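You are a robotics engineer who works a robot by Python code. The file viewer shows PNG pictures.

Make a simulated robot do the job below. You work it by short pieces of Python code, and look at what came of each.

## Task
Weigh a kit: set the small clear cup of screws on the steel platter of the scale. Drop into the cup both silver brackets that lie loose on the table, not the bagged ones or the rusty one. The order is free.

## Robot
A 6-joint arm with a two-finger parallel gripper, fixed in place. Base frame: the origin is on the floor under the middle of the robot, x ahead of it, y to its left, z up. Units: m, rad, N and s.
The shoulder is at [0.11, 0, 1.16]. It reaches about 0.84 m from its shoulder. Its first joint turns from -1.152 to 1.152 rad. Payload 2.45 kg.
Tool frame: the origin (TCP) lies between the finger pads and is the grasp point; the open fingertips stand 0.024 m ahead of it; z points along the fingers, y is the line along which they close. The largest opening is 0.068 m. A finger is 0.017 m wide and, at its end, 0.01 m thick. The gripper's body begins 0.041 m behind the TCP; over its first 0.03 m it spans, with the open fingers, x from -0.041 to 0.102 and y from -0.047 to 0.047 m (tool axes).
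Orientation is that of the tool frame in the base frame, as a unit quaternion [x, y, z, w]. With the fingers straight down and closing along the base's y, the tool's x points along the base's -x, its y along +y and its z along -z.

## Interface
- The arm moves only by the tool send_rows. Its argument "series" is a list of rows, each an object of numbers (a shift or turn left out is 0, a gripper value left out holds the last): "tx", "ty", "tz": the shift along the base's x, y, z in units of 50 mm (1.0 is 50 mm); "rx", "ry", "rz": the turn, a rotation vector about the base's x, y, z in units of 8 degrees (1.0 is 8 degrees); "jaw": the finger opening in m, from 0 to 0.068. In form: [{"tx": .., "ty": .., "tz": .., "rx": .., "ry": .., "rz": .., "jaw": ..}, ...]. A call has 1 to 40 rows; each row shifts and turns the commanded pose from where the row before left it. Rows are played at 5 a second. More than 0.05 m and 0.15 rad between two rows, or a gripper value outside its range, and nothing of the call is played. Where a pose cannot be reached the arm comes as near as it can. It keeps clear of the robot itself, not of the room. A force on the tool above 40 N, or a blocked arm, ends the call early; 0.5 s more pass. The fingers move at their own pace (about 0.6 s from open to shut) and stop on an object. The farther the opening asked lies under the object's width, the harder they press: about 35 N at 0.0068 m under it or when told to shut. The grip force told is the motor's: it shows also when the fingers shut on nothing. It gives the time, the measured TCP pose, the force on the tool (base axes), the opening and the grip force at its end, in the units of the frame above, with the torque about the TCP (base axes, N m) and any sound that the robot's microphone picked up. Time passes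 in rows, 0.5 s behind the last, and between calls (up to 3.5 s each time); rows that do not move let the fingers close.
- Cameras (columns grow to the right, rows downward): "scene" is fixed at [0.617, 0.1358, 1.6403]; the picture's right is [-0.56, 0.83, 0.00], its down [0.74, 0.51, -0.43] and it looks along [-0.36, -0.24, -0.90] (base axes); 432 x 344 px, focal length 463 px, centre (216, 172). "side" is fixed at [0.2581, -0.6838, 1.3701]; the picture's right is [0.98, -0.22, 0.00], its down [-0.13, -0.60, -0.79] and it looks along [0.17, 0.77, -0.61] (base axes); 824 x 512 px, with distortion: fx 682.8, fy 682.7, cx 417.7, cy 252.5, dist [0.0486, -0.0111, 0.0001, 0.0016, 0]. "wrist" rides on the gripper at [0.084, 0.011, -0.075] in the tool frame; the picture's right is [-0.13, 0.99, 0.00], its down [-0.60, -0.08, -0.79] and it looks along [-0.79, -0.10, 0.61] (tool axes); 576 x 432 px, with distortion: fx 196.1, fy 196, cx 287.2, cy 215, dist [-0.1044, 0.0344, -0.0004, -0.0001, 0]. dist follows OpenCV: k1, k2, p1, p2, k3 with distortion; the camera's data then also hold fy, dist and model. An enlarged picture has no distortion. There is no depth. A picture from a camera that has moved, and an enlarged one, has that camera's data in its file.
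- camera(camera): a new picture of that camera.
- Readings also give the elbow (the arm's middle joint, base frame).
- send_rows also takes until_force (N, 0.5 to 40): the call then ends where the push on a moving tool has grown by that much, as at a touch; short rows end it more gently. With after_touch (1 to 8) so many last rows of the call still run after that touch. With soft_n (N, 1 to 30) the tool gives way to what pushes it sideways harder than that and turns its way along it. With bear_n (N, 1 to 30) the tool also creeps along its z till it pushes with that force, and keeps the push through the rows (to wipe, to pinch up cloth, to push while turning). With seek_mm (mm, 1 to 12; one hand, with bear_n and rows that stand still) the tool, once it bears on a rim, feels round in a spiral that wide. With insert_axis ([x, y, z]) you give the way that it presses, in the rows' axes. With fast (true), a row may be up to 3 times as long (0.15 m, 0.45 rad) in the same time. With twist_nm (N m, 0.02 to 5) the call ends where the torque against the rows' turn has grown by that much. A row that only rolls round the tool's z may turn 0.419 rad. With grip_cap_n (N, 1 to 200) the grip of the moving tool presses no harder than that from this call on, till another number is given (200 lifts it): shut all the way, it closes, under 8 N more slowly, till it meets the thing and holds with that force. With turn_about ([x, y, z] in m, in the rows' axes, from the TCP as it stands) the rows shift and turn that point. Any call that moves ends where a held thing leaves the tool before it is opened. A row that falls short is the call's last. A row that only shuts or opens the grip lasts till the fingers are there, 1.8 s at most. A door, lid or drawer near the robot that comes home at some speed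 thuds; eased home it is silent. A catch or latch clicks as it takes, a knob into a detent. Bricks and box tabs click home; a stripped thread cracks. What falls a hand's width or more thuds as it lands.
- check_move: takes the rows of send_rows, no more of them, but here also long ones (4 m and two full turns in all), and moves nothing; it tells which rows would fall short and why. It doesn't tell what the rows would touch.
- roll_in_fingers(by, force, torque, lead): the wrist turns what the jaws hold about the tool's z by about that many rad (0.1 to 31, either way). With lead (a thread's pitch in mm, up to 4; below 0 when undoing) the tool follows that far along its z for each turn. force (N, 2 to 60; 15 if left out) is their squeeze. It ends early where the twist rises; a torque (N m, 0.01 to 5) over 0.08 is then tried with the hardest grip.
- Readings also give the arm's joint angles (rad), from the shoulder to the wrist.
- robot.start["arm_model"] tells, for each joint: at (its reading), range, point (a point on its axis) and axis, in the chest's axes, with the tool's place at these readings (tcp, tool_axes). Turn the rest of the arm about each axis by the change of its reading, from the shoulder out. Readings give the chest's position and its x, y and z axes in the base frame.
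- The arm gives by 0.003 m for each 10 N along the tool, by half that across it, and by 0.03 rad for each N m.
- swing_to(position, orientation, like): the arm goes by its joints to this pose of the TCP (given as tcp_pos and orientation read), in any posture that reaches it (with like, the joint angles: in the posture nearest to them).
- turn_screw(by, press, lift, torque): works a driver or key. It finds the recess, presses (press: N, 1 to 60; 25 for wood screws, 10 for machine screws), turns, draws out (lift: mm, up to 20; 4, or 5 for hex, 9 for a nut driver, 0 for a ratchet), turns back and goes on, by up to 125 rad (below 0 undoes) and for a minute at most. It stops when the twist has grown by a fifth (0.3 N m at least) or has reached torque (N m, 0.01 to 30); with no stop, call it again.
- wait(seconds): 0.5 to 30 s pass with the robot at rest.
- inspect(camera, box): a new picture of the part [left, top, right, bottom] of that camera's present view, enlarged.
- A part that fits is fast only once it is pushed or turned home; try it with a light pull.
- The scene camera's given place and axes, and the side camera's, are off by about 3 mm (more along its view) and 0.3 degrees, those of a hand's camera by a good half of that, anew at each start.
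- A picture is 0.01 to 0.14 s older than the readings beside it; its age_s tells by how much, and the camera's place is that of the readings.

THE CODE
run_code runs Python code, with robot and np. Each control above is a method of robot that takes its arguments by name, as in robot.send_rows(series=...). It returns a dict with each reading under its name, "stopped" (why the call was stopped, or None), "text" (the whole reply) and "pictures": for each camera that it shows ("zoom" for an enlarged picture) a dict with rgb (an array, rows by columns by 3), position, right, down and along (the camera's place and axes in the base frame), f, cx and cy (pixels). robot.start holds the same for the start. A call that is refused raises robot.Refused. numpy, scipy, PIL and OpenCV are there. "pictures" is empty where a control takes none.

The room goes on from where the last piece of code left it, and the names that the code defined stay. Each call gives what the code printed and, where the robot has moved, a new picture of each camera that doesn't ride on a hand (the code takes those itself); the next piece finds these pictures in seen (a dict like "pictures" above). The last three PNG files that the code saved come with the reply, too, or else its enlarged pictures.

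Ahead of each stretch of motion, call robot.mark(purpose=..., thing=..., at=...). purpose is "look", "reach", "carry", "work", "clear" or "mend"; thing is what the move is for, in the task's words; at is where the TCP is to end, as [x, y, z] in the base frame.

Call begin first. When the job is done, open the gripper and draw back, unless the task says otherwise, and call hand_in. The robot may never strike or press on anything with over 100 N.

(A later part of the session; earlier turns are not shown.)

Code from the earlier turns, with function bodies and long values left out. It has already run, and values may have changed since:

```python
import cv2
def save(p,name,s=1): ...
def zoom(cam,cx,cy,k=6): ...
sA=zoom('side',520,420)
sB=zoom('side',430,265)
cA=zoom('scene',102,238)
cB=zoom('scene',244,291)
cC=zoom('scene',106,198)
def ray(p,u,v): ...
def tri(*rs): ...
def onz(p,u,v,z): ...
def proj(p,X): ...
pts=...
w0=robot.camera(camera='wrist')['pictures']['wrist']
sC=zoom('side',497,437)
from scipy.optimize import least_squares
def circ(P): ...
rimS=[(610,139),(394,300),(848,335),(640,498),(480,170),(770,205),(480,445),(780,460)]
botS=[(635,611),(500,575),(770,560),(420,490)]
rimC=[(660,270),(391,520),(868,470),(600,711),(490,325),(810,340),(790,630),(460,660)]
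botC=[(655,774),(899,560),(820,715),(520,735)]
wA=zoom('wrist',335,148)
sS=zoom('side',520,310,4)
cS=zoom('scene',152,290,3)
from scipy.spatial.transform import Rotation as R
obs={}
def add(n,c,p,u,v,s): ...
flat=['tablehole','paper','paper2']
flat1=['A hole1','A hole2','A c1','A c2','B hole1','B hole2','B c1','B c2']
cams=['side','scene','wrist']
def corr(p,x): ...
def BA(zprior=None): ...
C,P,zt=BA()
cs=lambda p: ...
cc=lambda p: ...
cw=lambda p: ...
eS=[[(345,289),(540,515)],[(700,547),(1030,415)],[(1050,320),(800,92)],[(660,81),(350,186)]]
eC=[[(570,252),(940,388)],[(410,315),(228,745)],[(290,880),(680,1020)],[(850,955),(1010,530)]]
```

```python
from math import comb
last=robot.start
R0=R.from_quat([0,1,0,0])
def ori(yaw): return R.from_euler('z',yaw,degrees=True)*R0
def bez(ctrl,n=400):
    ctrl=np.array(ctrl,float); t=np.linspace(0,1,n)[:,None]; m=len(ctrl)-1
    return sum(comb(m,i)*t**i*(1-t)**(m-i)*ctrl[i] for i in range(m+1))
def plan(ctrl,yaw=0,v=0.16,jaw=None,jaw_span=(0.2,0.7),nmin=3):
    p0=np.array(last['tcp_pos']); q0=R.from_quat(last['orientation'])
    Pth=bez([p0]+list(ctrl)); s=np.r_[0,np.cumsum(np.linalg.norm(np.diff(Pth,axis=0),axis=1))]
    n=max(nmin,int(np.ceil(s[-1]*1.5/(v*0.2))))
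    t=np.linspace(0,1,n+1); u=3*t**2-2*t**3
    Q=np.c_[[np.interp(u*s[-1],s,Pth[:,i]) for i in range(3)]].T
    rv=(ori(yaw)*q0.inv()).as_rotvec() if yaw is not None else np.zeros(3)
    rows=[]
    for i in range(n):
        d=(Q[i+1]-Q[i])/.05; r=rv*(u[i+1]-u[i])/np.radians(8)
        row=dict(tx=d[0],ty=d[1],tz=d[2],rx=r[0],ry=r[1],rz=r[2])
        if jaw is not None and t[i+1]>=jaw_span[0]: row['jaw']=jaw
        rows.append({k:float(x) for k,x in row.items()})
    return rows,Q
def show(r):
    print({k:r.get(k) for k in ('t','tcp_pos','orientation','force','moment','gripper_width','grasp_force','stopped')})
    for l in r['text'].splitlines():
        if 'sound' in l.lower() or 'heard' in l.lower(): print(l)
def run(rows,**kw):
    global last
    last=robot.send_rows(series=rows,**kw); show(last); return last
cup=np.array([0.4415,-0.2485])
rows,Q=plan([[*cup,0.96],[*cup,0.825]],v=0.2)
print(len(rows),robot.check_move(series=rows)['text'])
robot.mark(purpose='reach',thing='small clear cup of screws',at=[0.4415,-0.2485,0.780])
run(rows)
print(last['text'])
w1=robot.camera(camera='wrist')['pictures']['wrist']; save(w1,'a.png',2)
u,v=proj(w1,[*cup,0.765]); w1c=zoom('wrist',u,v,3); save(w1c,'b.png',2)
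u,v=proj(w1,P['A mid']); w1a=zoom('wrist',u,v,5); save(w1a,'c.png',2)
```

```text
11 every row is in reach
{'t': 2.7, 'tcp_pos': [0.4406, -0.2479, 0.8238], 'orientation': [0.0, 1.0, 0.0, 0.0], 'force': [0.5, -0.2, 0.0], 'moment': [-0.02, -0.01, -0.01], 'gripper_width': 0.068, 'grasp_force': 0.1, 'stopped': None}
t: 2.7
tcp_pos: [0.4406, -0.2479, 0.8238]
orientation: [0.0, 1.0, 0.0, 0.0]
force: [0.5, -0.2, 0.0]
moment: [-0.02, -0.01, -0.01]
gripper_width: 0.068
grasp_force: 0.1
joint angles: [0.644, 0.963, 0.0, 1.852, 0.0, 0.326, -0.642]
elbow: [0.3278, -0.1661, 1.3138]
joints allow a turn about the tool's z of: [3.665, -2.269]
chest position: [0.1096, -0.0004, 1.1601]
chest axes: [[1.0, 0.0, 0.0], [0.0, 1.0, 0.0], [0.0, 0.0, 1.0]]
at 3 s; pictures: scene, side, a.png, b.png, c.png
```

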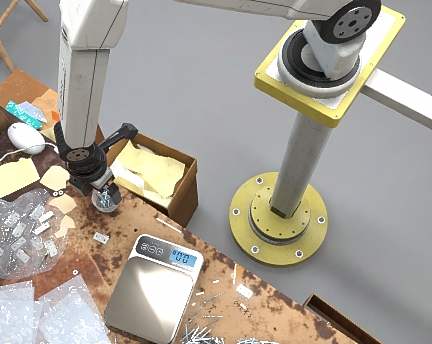

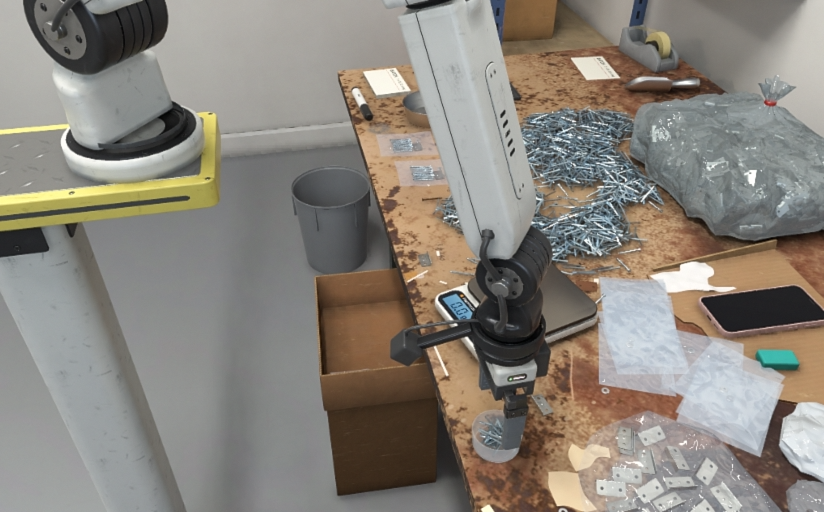

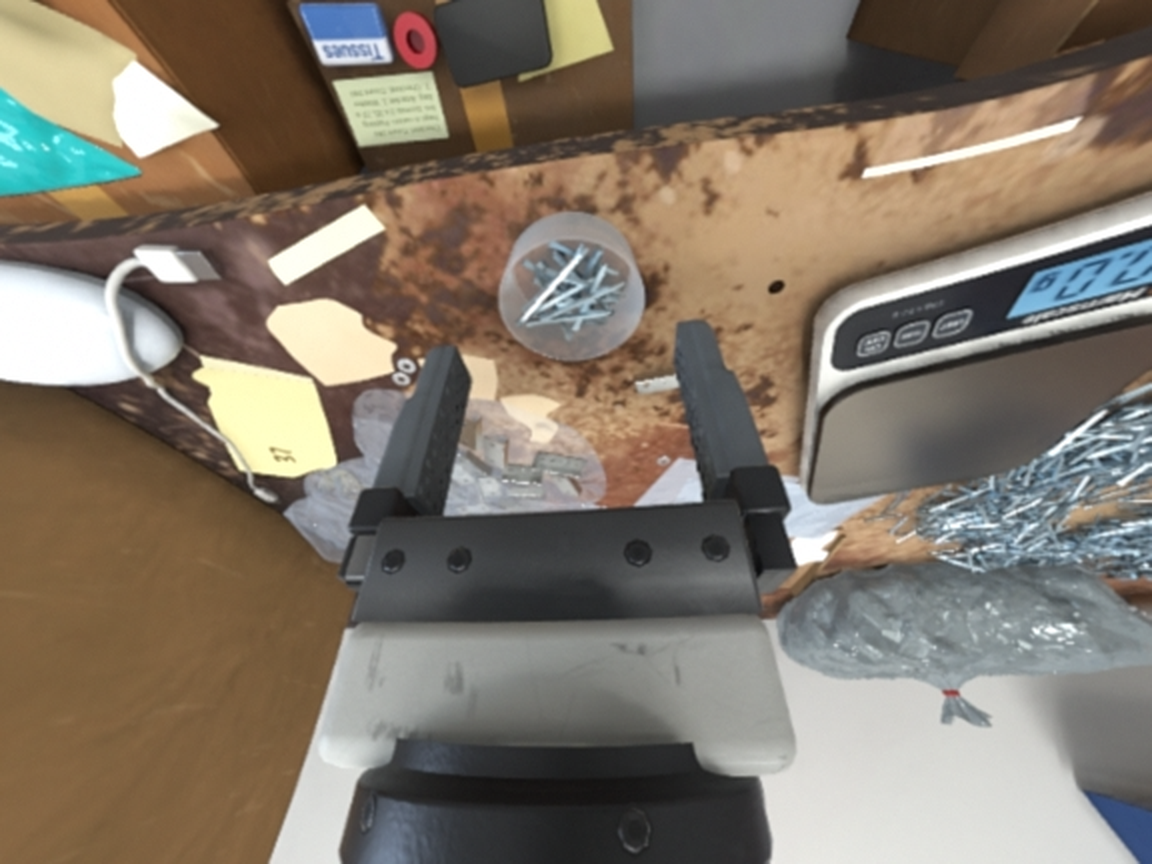

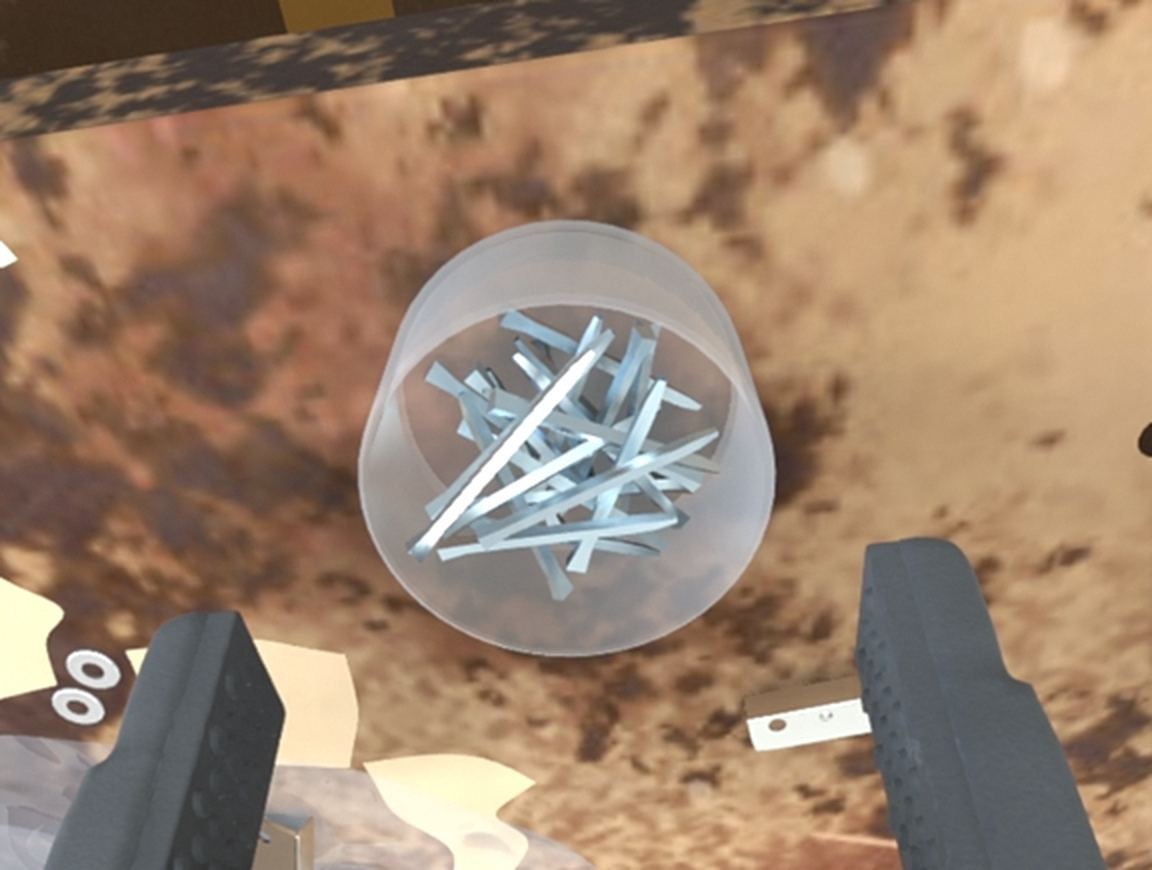

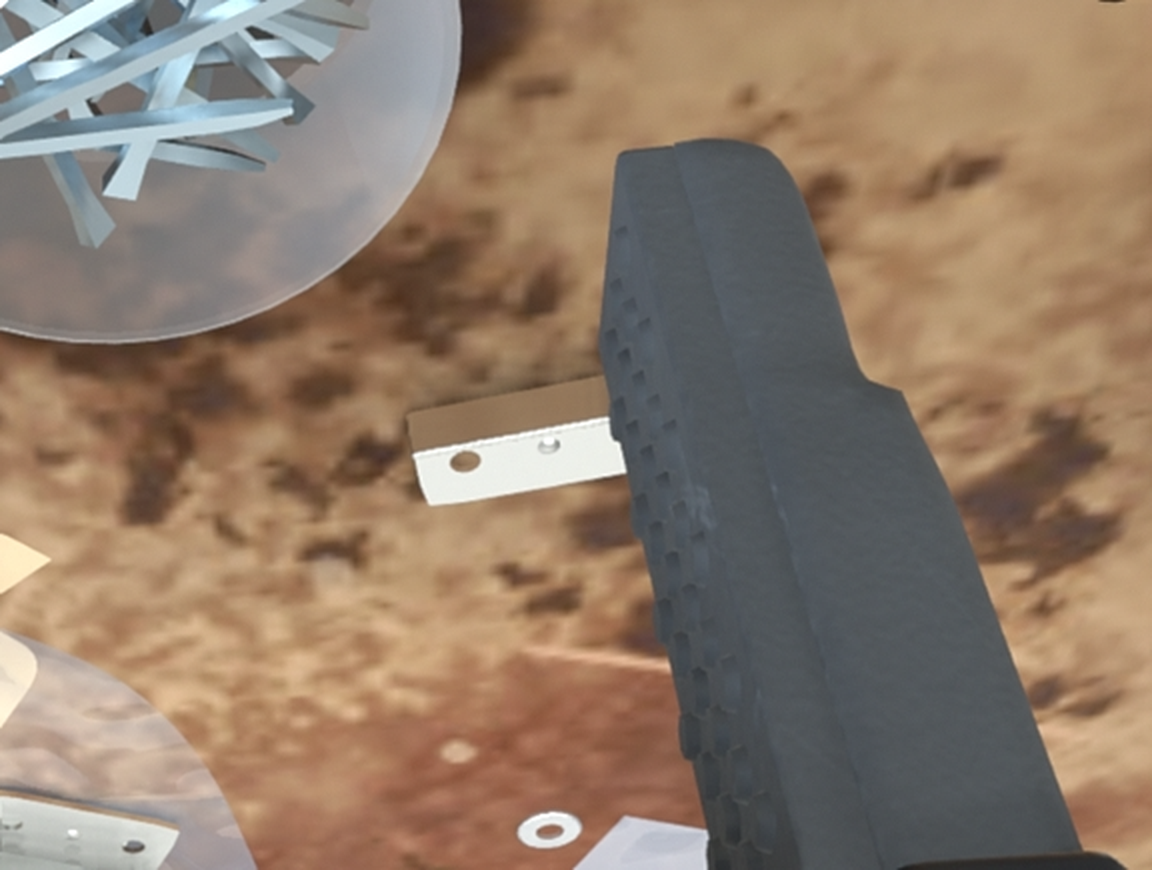

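```python
add('A hole2','wrist',w1a,465,461,2); add('A c2','wrist',w1a,430,505,2); add('A top2','wrist',w1a,413,455,2)
add('tablehole','wrist',w1,776.5,287,2); add('on','wrist',w1,873,344,2); add('unit','wrist',w1,952,323,2)
C,P,zt=BA()
for n in P: print(n,P[n])
rimW=[(570,298),(358,475),(775,480),(565,657),(420,595),(720,590),(420,360),(720,360)]
for z in (0.774,0.776,0.778): print(z,circ([onz(cw(w1c),u/2,v/2,z) for u,v in rimW]))
print('bottom',circ([onz(cw(w1c),u/2,v/2,zt) for u,v in [(570,220),(450,260),(690,265),(400,325),(730,325)]]))
# fingertips inner corners
for u,v in ((237,613),(866,546)):
    o,d=ray(cw(w1c),u/2,v/2); x=last['tcp_pos'][0]-0.0075
    print('tip',o+d*(x-o[0])/d[0]-last['tcp_pos'], onz(cw(w1c),u/2,v/2,last['tcp_pos'][2]-.024)-last['tcp_pos'])
# screw heights
print(tri(ray(cw(w1c),415/2,552/2),ray(cc(cC),488/3,366/3)))
print(tri(ray(cw(w1c),482/2,540/2),ray(cc(cC),538/3,426/3)))
print(tri(ray(cw(w1c),717/2,433/2),ray(cc(cC),812/3,530/3)))
print(tri(ray(cw(w1c),442/2,553/2),ray(cc(cC),468/3,453/3)))
sF=zoom('side',505,430); save(sF,'a.png',1.5)
```

```text
cost 6.651369553933043 maxres 1.3534494284187997 ztable 0.7519808432402852
{'side': array([ 0.0005,  0.0003, -0.0041,  0.0022,  0.0003,  0.    ]), 'scene': array([ 0.0005, -0.0003,  0.0031,  0.0021,  0.0036,  0.0008]), 'wrist': array([ 0.0007,  0.0002,  0.0003, -0.0019, -0.0019,  0.0006])}
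A hole1 [ 0.5094 -0.2001  0.7529]
A hole2 [ 0.5119 -0.2184  0.7529]
A mid [ 0.5107 -0.2093  0.7529]
A c1 [ 0.5147 -0.1945  0.7527]
A c2 [ 0.5186 -0.2224  0.7528]
A top1 [ 0.5007 -0.1963  0.7583]
A top2 [ 0.5048 -0.2247  0.7581]
tablehole [ 0.4584 -0.1624  0.752 ]
B hole1 [0.437  0.0921 0.7528]
B hole2 [0.437  0.0735 0.7528]
B c1 [0.431  0.0968 0.7527]
B c2 [0.4312 0.0687 0.7527]
paper [0.4618 0.0953 0.752 ]
paper2 [0.4527 0.0281 0.752 ]
on [ 0.4782 -0.1207  0.7714]
unit [ 0.4703 -0.0912  0.7714]
logo [ 0.4646 -0.0249  0.7698]
screw [0.5001 0.0727 0.7531]
0.774 (array([ 0.4431, -0.2494]), np.float64(0.026928179563899982), np.float64(0.000494820047351857))
0.776 (array([ 0.4417, -0.2492]), np.float64(0.02650084709614365), np.float64(0.0004869675792179912))
0.778 (array([ 0.4403, -0.249 ]), np.float64(0.026073514628393628), np.float64(0.0004791151110841115))
bottom (array([ 0.4423, -0.2495]), np.float64(0.025466918907354856), np.float64(0.00011839514958172806))
tip [-0.0075 -0.038  -0.0216] [-0.0056 -0.0392 -0.024 ]
tip [-0.0075  0.0324 -0.0217] [-0.0057  0.0329 -0.024 ]
(array([ 0.4408, -0.2687,  0.7842]), [4.716822989743865e-05, 4.716822989744885e-05])
(array([ 0.4425, -0.2607,  0.7809]), [0.00021862890416594408, 0.00021862890416592286])
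(array([ 0.434 , -0.2295,  0.7763]), [6.025134516696986e-05, 6.02513451670218e-05])
(array([ 0.4483, -0.2678,  0.775 ]), [0.00022576436879340184, 0.00022576436879345152])
at 3 s; pictures: a.png
```

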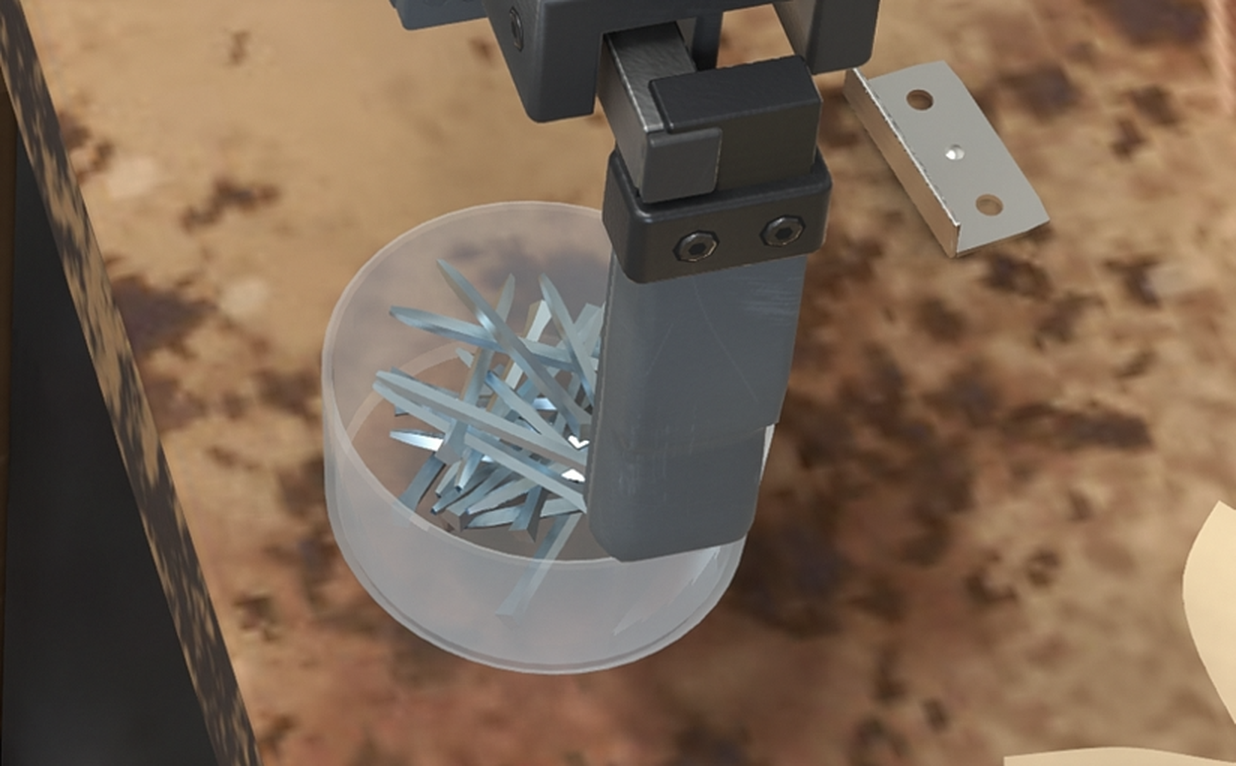

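```python
print(w1['position']-last['tcp_pos'],w0['position']-robot.start['tcp_pos'])
for w in (w0,wA,w1,w1c,w1a): print(w['position'],w['right'],w['down'],w['along'])
am=robot.start['arm_model']
def fk(q):
    p=np.array(am['tcp']); M=np.array(am['tool_axes']).T
    for i in range(6,-1,-1):
        ax=np.array(am['axis'][i])
        if np.linalg.norm(ax)<.5: continue
        Rm=R.from_rotvec(ax/np.linalg.norm(ax)*(q[i]-am['at'][i])).as_matrix(); pt=np.array(am['point'][i])
        p=pt+Rm@(p-pt); M=Rm@M
    return p+robot.start['chest position'],M
print(fk(last['joint angles']))
T=np.array(last['tcp_pos'])
for u,v in ((615,561),(737,545)):
    print(onz(cs(sF),u/1.5,v/1.5,T[2]-.023)-T)
wF=zoom('wrist',285,240,2.2); save(wF,'a.png',2)
cF=zoom('scene',100,185,6); save(cF,'b.png',3)
```

```text
[-0.0854  0.0105  0.0762] [-0.0867  0.0121  0.075 ]
[ 0.2135 -0.2837  1.1331] [0.1304 0.9915 0.0016] [ 0.604  -0.0808  0.7929] [ 0.7862 -0.1024 -0.6093]
[ 0.2135 -0.2837  1.1331] [0.1304 0.9915 0.0016] [ 0.604  -0.0808  0.7929] [ 0.7862 -0.1024 -0.6093]
[ 0.3552 -0.2374  0.9   ] [0.1293 0.9916 0.0001] [ 0.6027 -0.0787  0.7941] [ 0.7874 -0.1025 -0.6078]
[ 0.3552 -0.2374  0.9   ] [0.1293 0.9916 0.0001] [ 0.6027 -0.0787  0.7941] [ 0.7874 -0.1025 -0.6078]
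[ 0.3552 -0.2374  0.9   ] [0.1293 0.9916 0.0001] [ 0.6027 -0.0787  0.7941] [ 0.7874 -0.1025 -0.6078]
(array([ 0.4405, -0.2489,  0.8247]), array([[-1.    ,  0.0021,  0.0005],
       [ 0.0021,  1.    , -0.0004],
       [-0.0005, -0.0004, -1.    ]]))
[-0.0069 -0.045  -0.023 ]
[ 0.007  -0.0459 -0.023 ]
at 3 s; pictures: a.png, b.png
```

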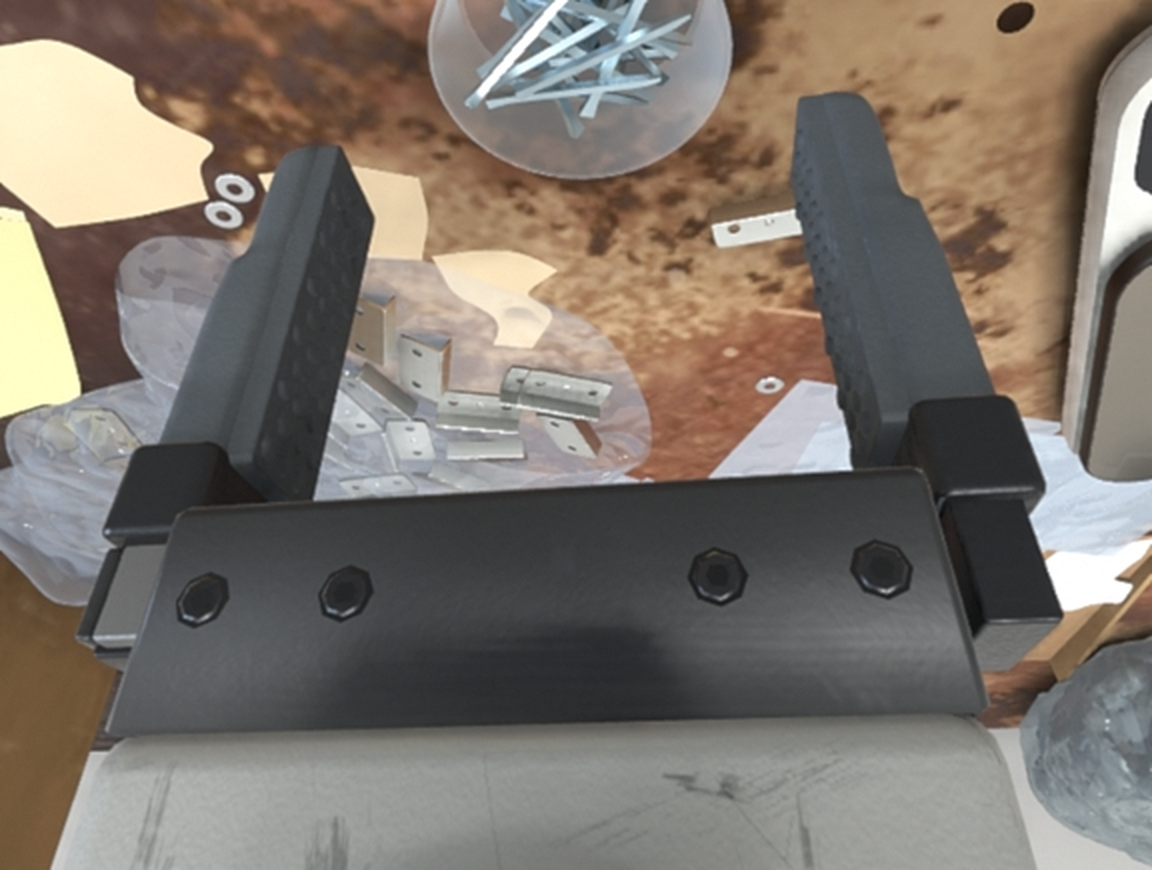

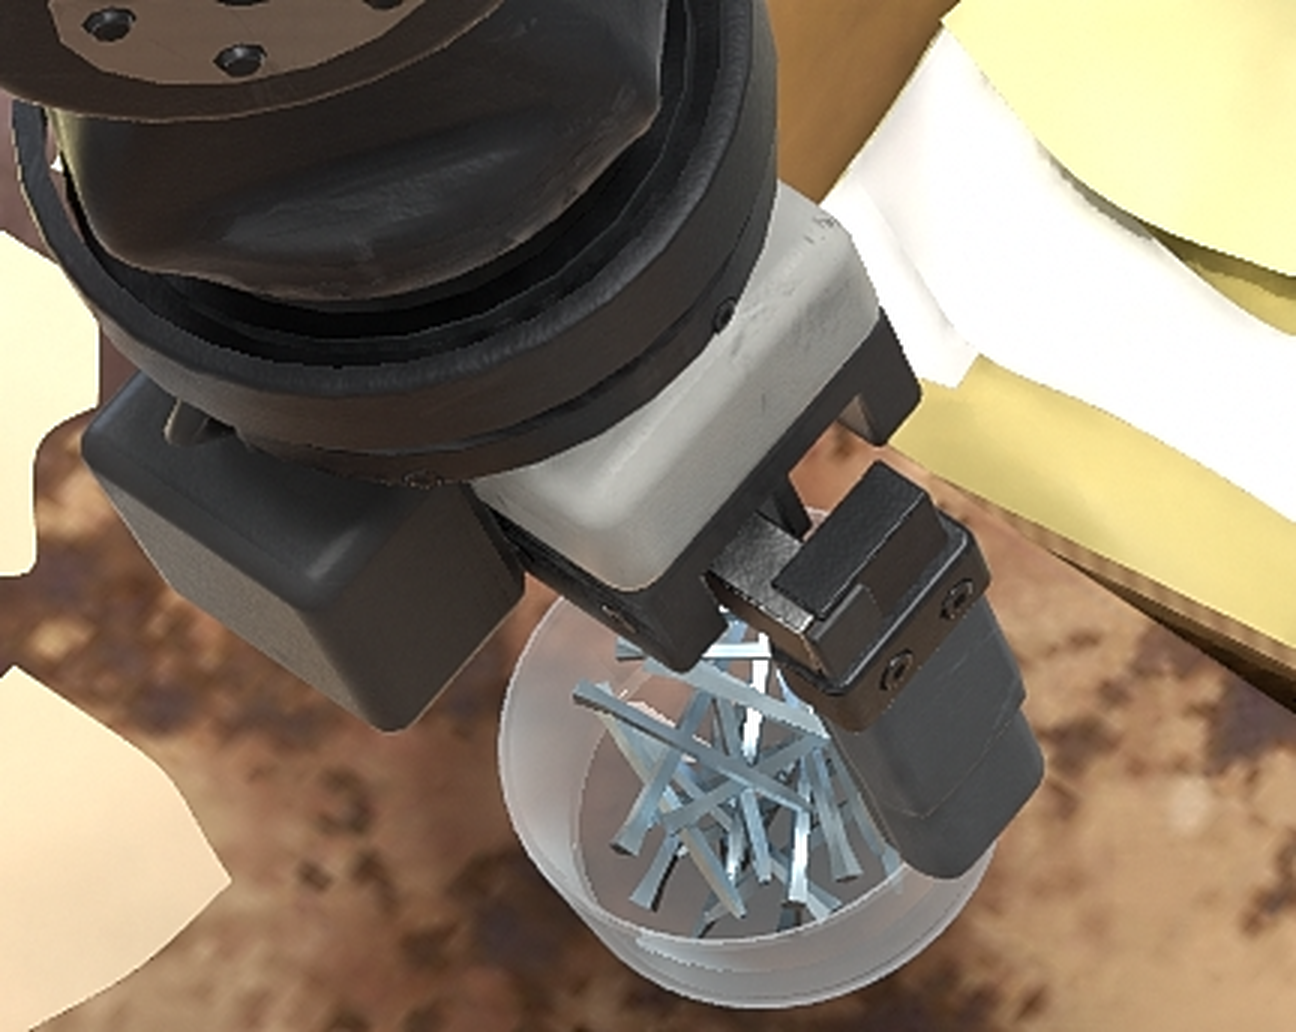

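```python
def here():
    return 0.5*(np.array(last['tcp_pos'])+fk(last['joint angles'])[0]+[0.0004,0.0004,-0.0001])
def plan(ctrl,yaw=0,v=0.16,jaw=None,jaw_at=0.2,nmin=3):
    p0=here(); q0=R.from_quat(last['orientation'])
    Pth=bez([p0]+list(ctrl)); s=np.r_[0,np.cumsum(np.linalg.norm(np.diff(Pth,axis=0),axis=1))]
    n=max(nmin,int(np.ceil(s[-1]*1.5/(v*0.2))))
    t=np.linspace(0,1,n+1); u=3*t**2-2*t**3
    Q=np.c_[[np.interp(u*s[-1],s,Pth[:,i]) for i in range(3)]].T
    rv=(ori(yaw)*q0.inv()).as_rotvec() if yaw is not None else np.zeros(3)
    rows=[]
    for i in range(n):
        d=(Q[i+1]-Q[i])/.05; r=rv*(u[i+1]-u[i])/np.radians(8)
        row=dict(tx=d[0],ty=d[1],tz=d[2],rx=r[0],ry=r[1],rz=r[2])
        if jaw is not None and t[i+1]>=jaw_at: row['jaw']=jaw
        rows.append({k:float(x) for k,x in row.items()})
    return rows,Q
rows,Q=plan([[0.4415,-0.2476,0.781]],yaw=None,v=0.07)
run(rows+[{'jaw':0.0}],grip_cap_n=12)
print(here())
w2=zoom('wrist',285,190,2.5); save(w2,'a.png',2)
s2=zoom('side',500,440); save(s2,'b.png',1.2)
```

```text
{'t': 5.6, 'tcp_pos': [0.4425, -0.2486, 0.7806], 'orientation': [0.0, 1.0, 0.0, 0.0], 'force': [0.3, 0.4, 0.2], 'moment': [0.01, -0.01, 0.0], 'gripper_width': 0.053, 'grasp_force': 9.5, 'stopped': None}
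[ 0.4419 -0.2479  0.781 ]
at 6 s; pictures: scene, side, a.png, b.png
```

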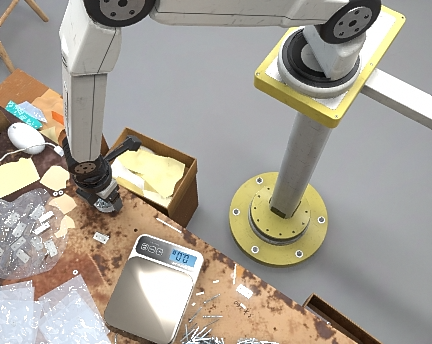

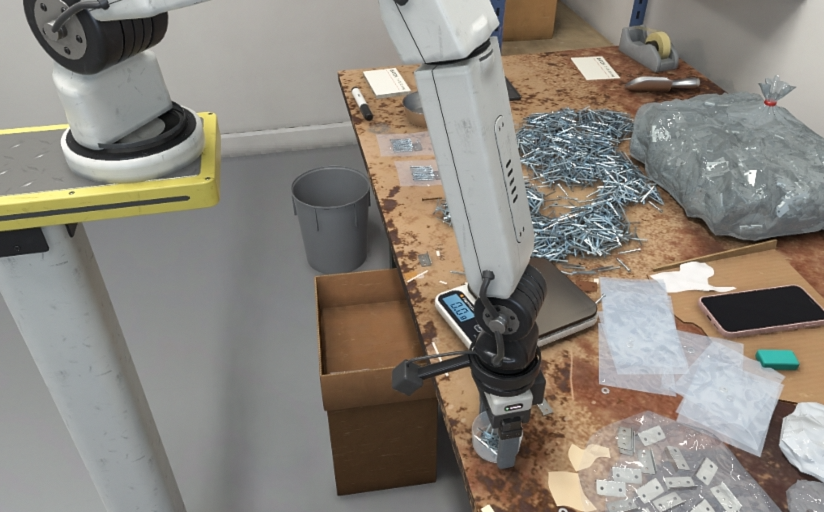

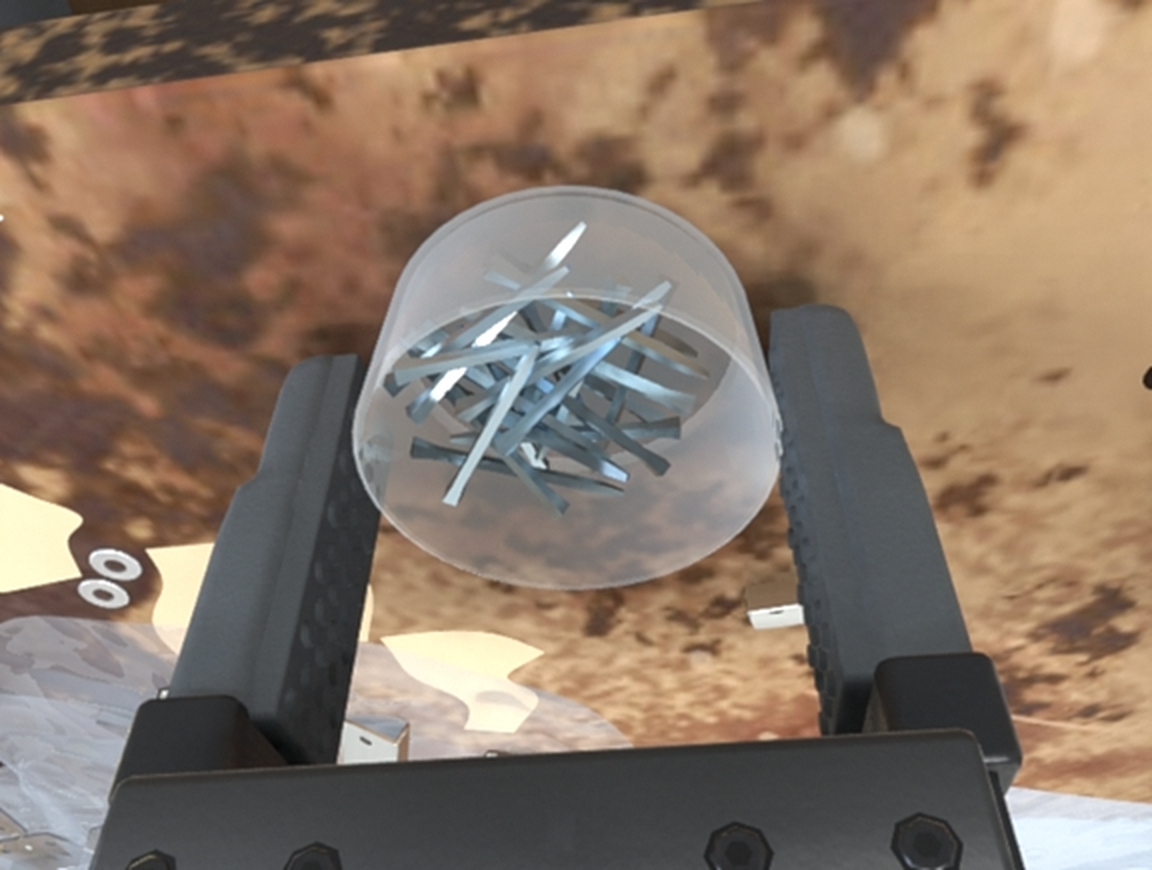

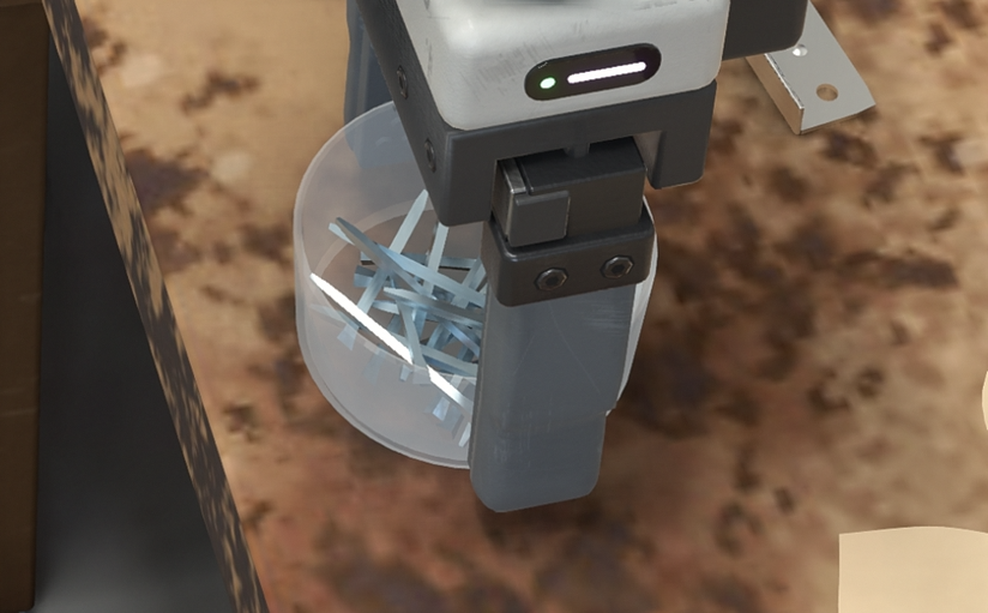

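```python
plat=np.array([0.5510,-0.0495])
robot.mark(purpose='carry',thing='small clear cup of screws',at=[*plat,0.806])
h=here()
rows,Q=plan([[h[0],h[1],0.885],[*plat,0.885],[*plat,0.8115]],yaw=None,v=0.14)
print(Q)
run(rows)
print(here())
w3=zoom('wrist',285,190,2.5); save(w3,'a.png',1.5)
s3=zoom('side',520,305,4); save(s3,'b.png',1.5)
```

```text
[[ 0.4419 -0.2479  0.781 ]
 [ 0.4419 -0.2479  0.7843]
 [ 0.4424 -0.2469  0.7934]
 [ 0.4445 -0.2432  0.8071]
 [ 0.4492 -0.2346  0.8227]
 [ 0.4571 -0.2203  0.8374]
 [ 0.4674 -0.2015  0.8492]
 [ 0.4794 -0.1796  0.8574]
 [ 0.4923 -0.1563  0.8621]
 [ 0.5053 -0.1325  0.8633]
 [ 0.5179 -0.1096  0.8611]
 [ 0.5295 -0.0887  0.8557]
 [ 0.5392 -0.071   0.8471]
 [ 0.5462 -0.0582  0.8357]
 [ 0.5499 -0.0515  0.8237]
 [ 0.5509 -0.0496  0.8148]
 [ 0.551  -0.0495  0.8115]]
{'t': 9.1, 'tcp_pos': [0.5513, -0.0482, 0.8119], 'orientation': [0.0, 1.0, 0.0, -0.001], 'force': [0.1, -0.1, -0.9], 'moment': [0.03, -0.02, 0.01], 'gripper_width': 0.053, 'grasp_force': 9.7, 'stopped': None}
[ 0.551  -0.0481  0.812 ]
at 9 s; pictures: scene, side, a.png, b.png
```

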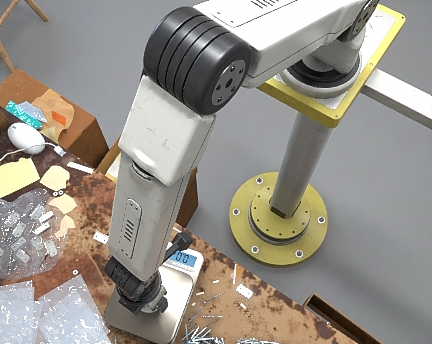

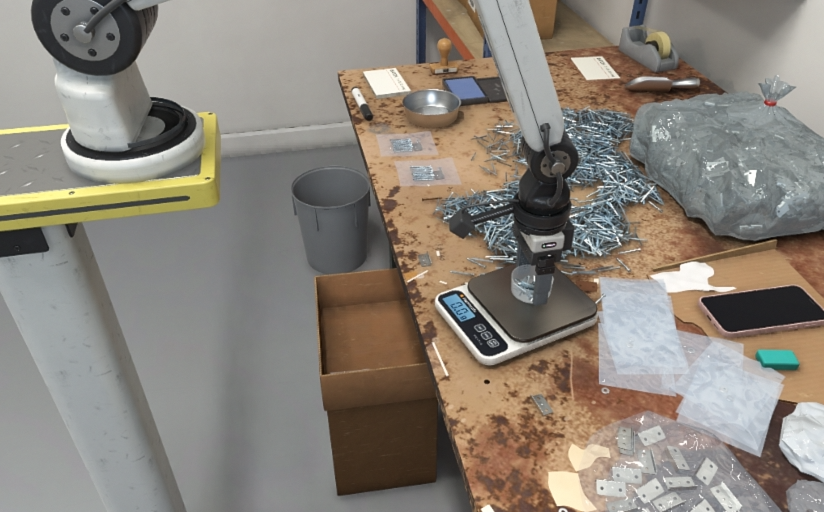

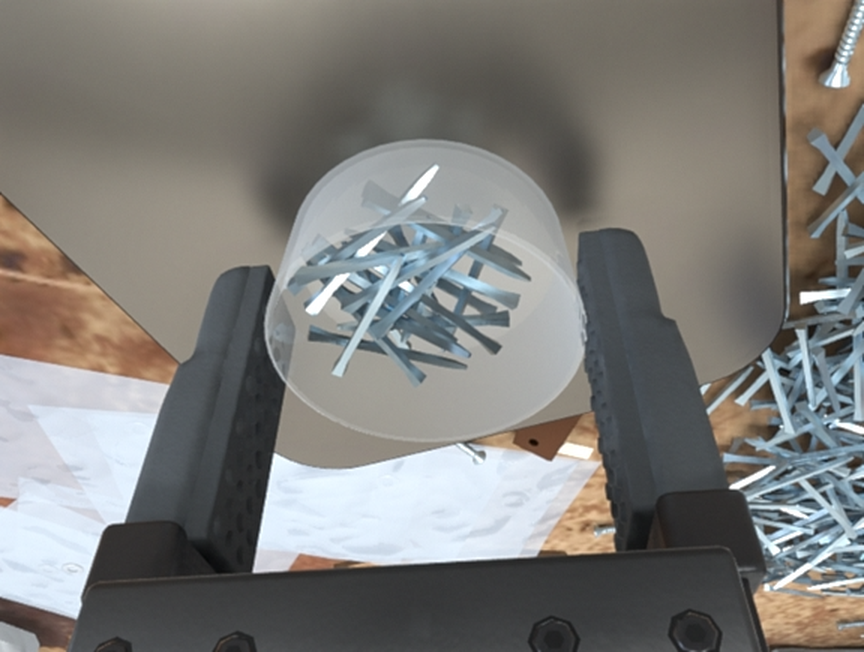

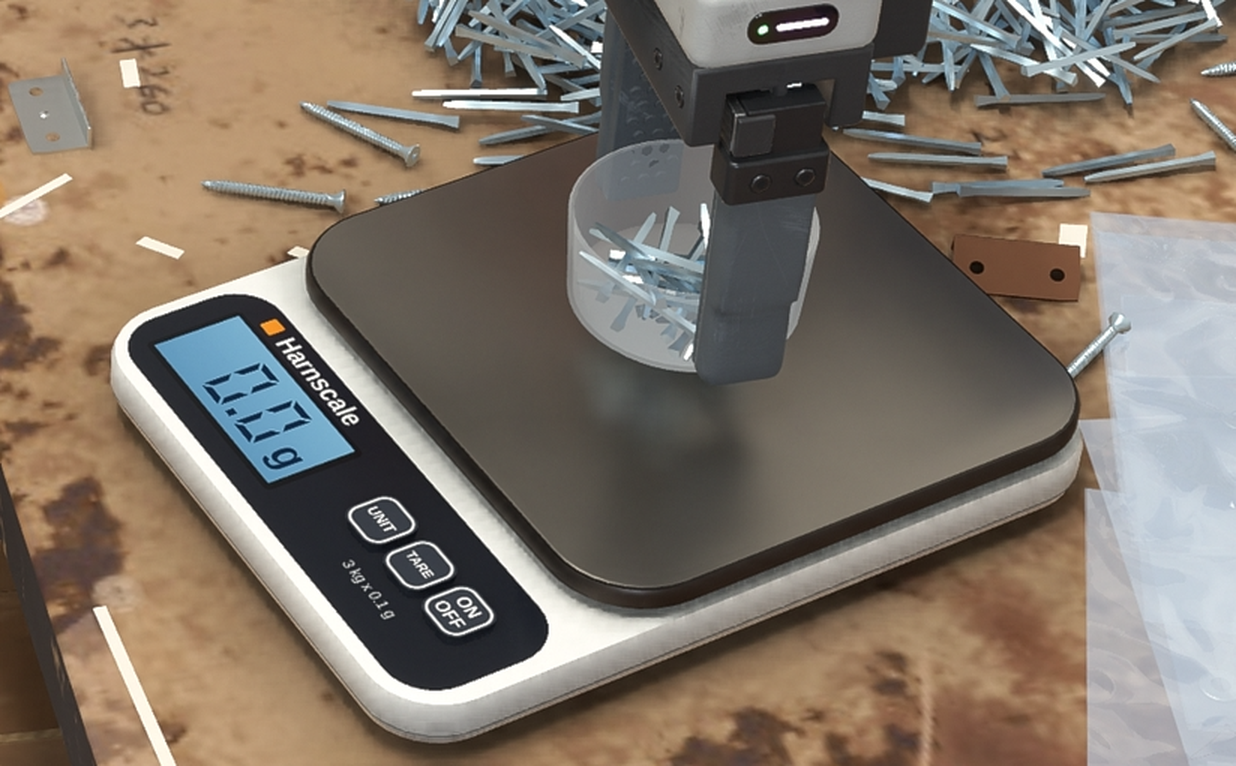

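```python
run([{'tz':-0.04}]*2+[{'tz':-0.02}]*6,until_force=2.0)
print(last['text'],here())
s4=zoom('side',520,305,4); save(s4,'b.png',1.2)
```

```text
{'t': 10.5, 'tcp_pos': [0.5509, -0.0494, 0.8083], 'orientation': [0.0, 1.0, 0.0, 0.0], 'force': [-0.6, 0.2, 0.5], 'moment': [0.01, -0.01, 0.02], 'gripper_width': 0.053, 'grasp_force': 9.9, 'stopped': "stopped in row 5: the force on the tool changed by as much as was asked; the commanded pose now lies on the row's line, as far along as the tool got"}
t: 10.5
tcp_pos: [0.5509, -0.0494, 0.8083]
orientation: [0.0, 1.0, 0.0, 0.0]
force: [-0.6, 0.2, 0.5]
moment: [0.01, -0.01, 0.02]
gripper_width: 0.053
grasp_force: 9.9
joint angles: [0.11, 1.051, 0.0, 1.709, -0.002, 0.382, -0.108]
elbow: [0.3979, -0.0293, 1.2912]
joints allow a turn about the tool's z of: [3.142, -2.793]
chest position: [0.1096, -0.0004, 1.1601]
chest axes: [[1.0, 0.0, 0.0], [0.0, 1.0, 0.0], [0.0, 0.0, 1.0]]
stopped in row 5: the force on the tool changed by as much as was asked; the commanded pose now lies on the row's line, as far along as the tool got [ 0.5509 -0.0491  0.808 ]
at 11 s; pictures: scene, side, b.png
```

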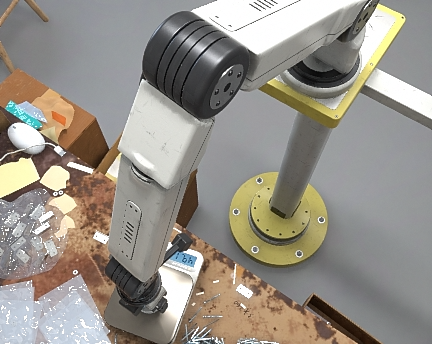

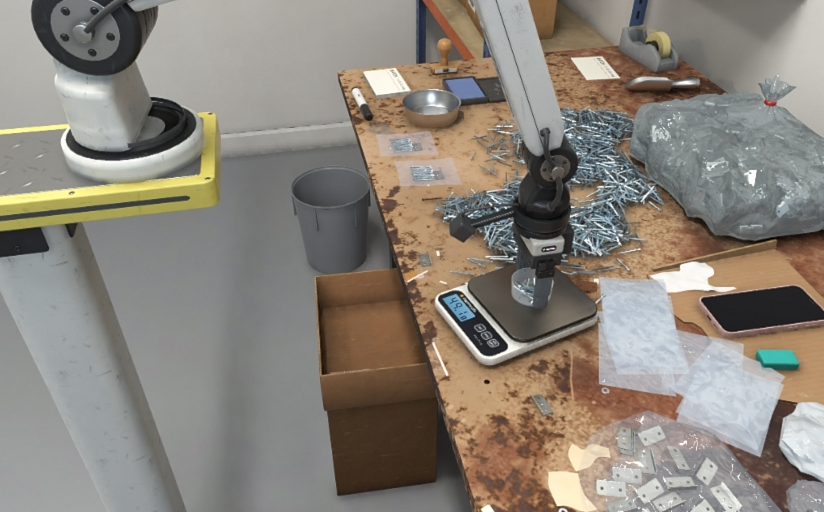

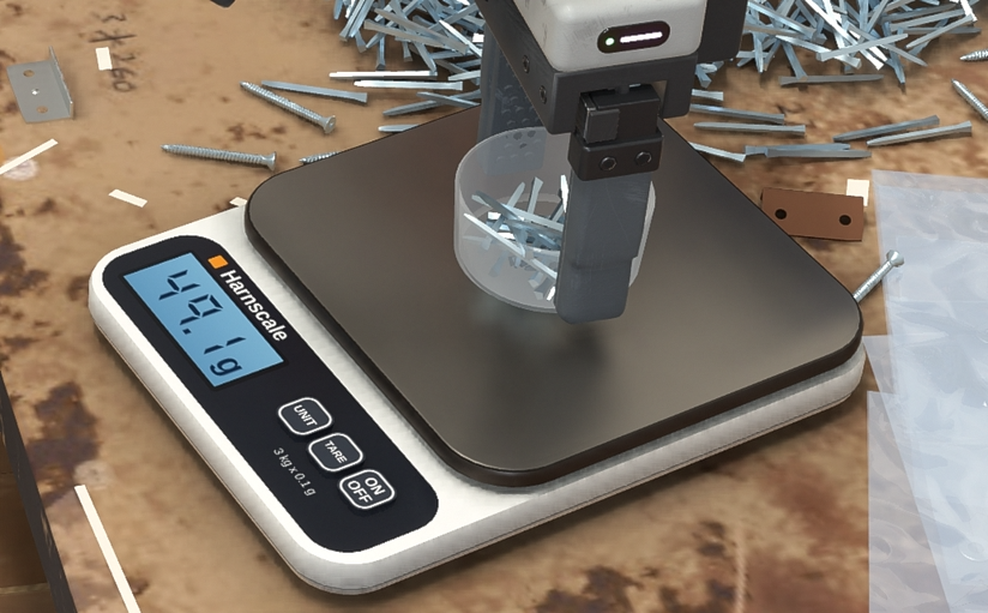

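```python
cupT=here()
robot.mark(purpose='clear',thing='small clear cup of screws',at=[cupT[0],cupT[1],0.842])
rows,Q=plan([[cupT[0],cupT[1],0.842]],yaw=None,v=0.09)
run([{'jaw':0.068}]+rows)
gA=np.array([0.5058,-0.2088]); yawA=8.0
robot.mark(purpose='reach',thing='first loose silver bracket',at=[*gA,0.777])
rows,Q=plan([[0.545,-0.07,0.865],[*gA,0.87],[*gA,0.795]],yaw=yawA,v=0.16,jaw=0.042,jaw_at=0.35)
print(Q)
run(rows)
print(here())
w5=zoom('wrist',285,170,3.5); save(w5,'a.png',2)
s5=zoom('side',545,395,6); save(s5,'b.png',1.5)
s5s=zoom('side',510,300,5); save(s5s,'c.png',1.5)
```

```text
{'t': 11.9, 'tcp_pos': [0.5511, -0.0481, 0.8431], 'orientation': [0.0, 1.0, 0.0, 0.001], 'force': [1.2, 0.2, -0.4], 'moment': [-0.01, -0.01, -0.04], 'gripper_width': 0.0678, 'grasp_force': 0.0, 'stopped': None}
[[ 0.5511 -0.0485  0.8427]
 [ 0.5499 -0.0528  0.846 ]
 [ 0.5461 -0.0664  0.8517]
 [ 0.5401 -0.0875  0.8559]
 [ 0.5327 -0.1137  0.8571]
 [ 0.5247 -0.142   0.8545]
 [ 0.5169 -0.1695  0.8467]
 [ 0.5106 -0.192   0.833 ]
 [ 0.5069 -0.2049  0.8153]
 [ 0.5059 -0.2085  0.8006]
 [ 0.5058 -0.2088  0.795 ]]
{'t': 14.3, 'tcp_pos': [0.5054, -0.2095, 0.7947], 'orientation': [-0.069, 0.998, 0.001, -0.001], 'force': [0.2, -0.1, -0.8], 'moment': [0.0, -0.01, 0.01], 'gripper_width': 0.0442, 'grasp_force': 0.0, 'stopped': None}
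[ 0.5058 -0.2092  0.7947]
at 14 s; pictures: scene, side, a.png, b.png, c.png
```

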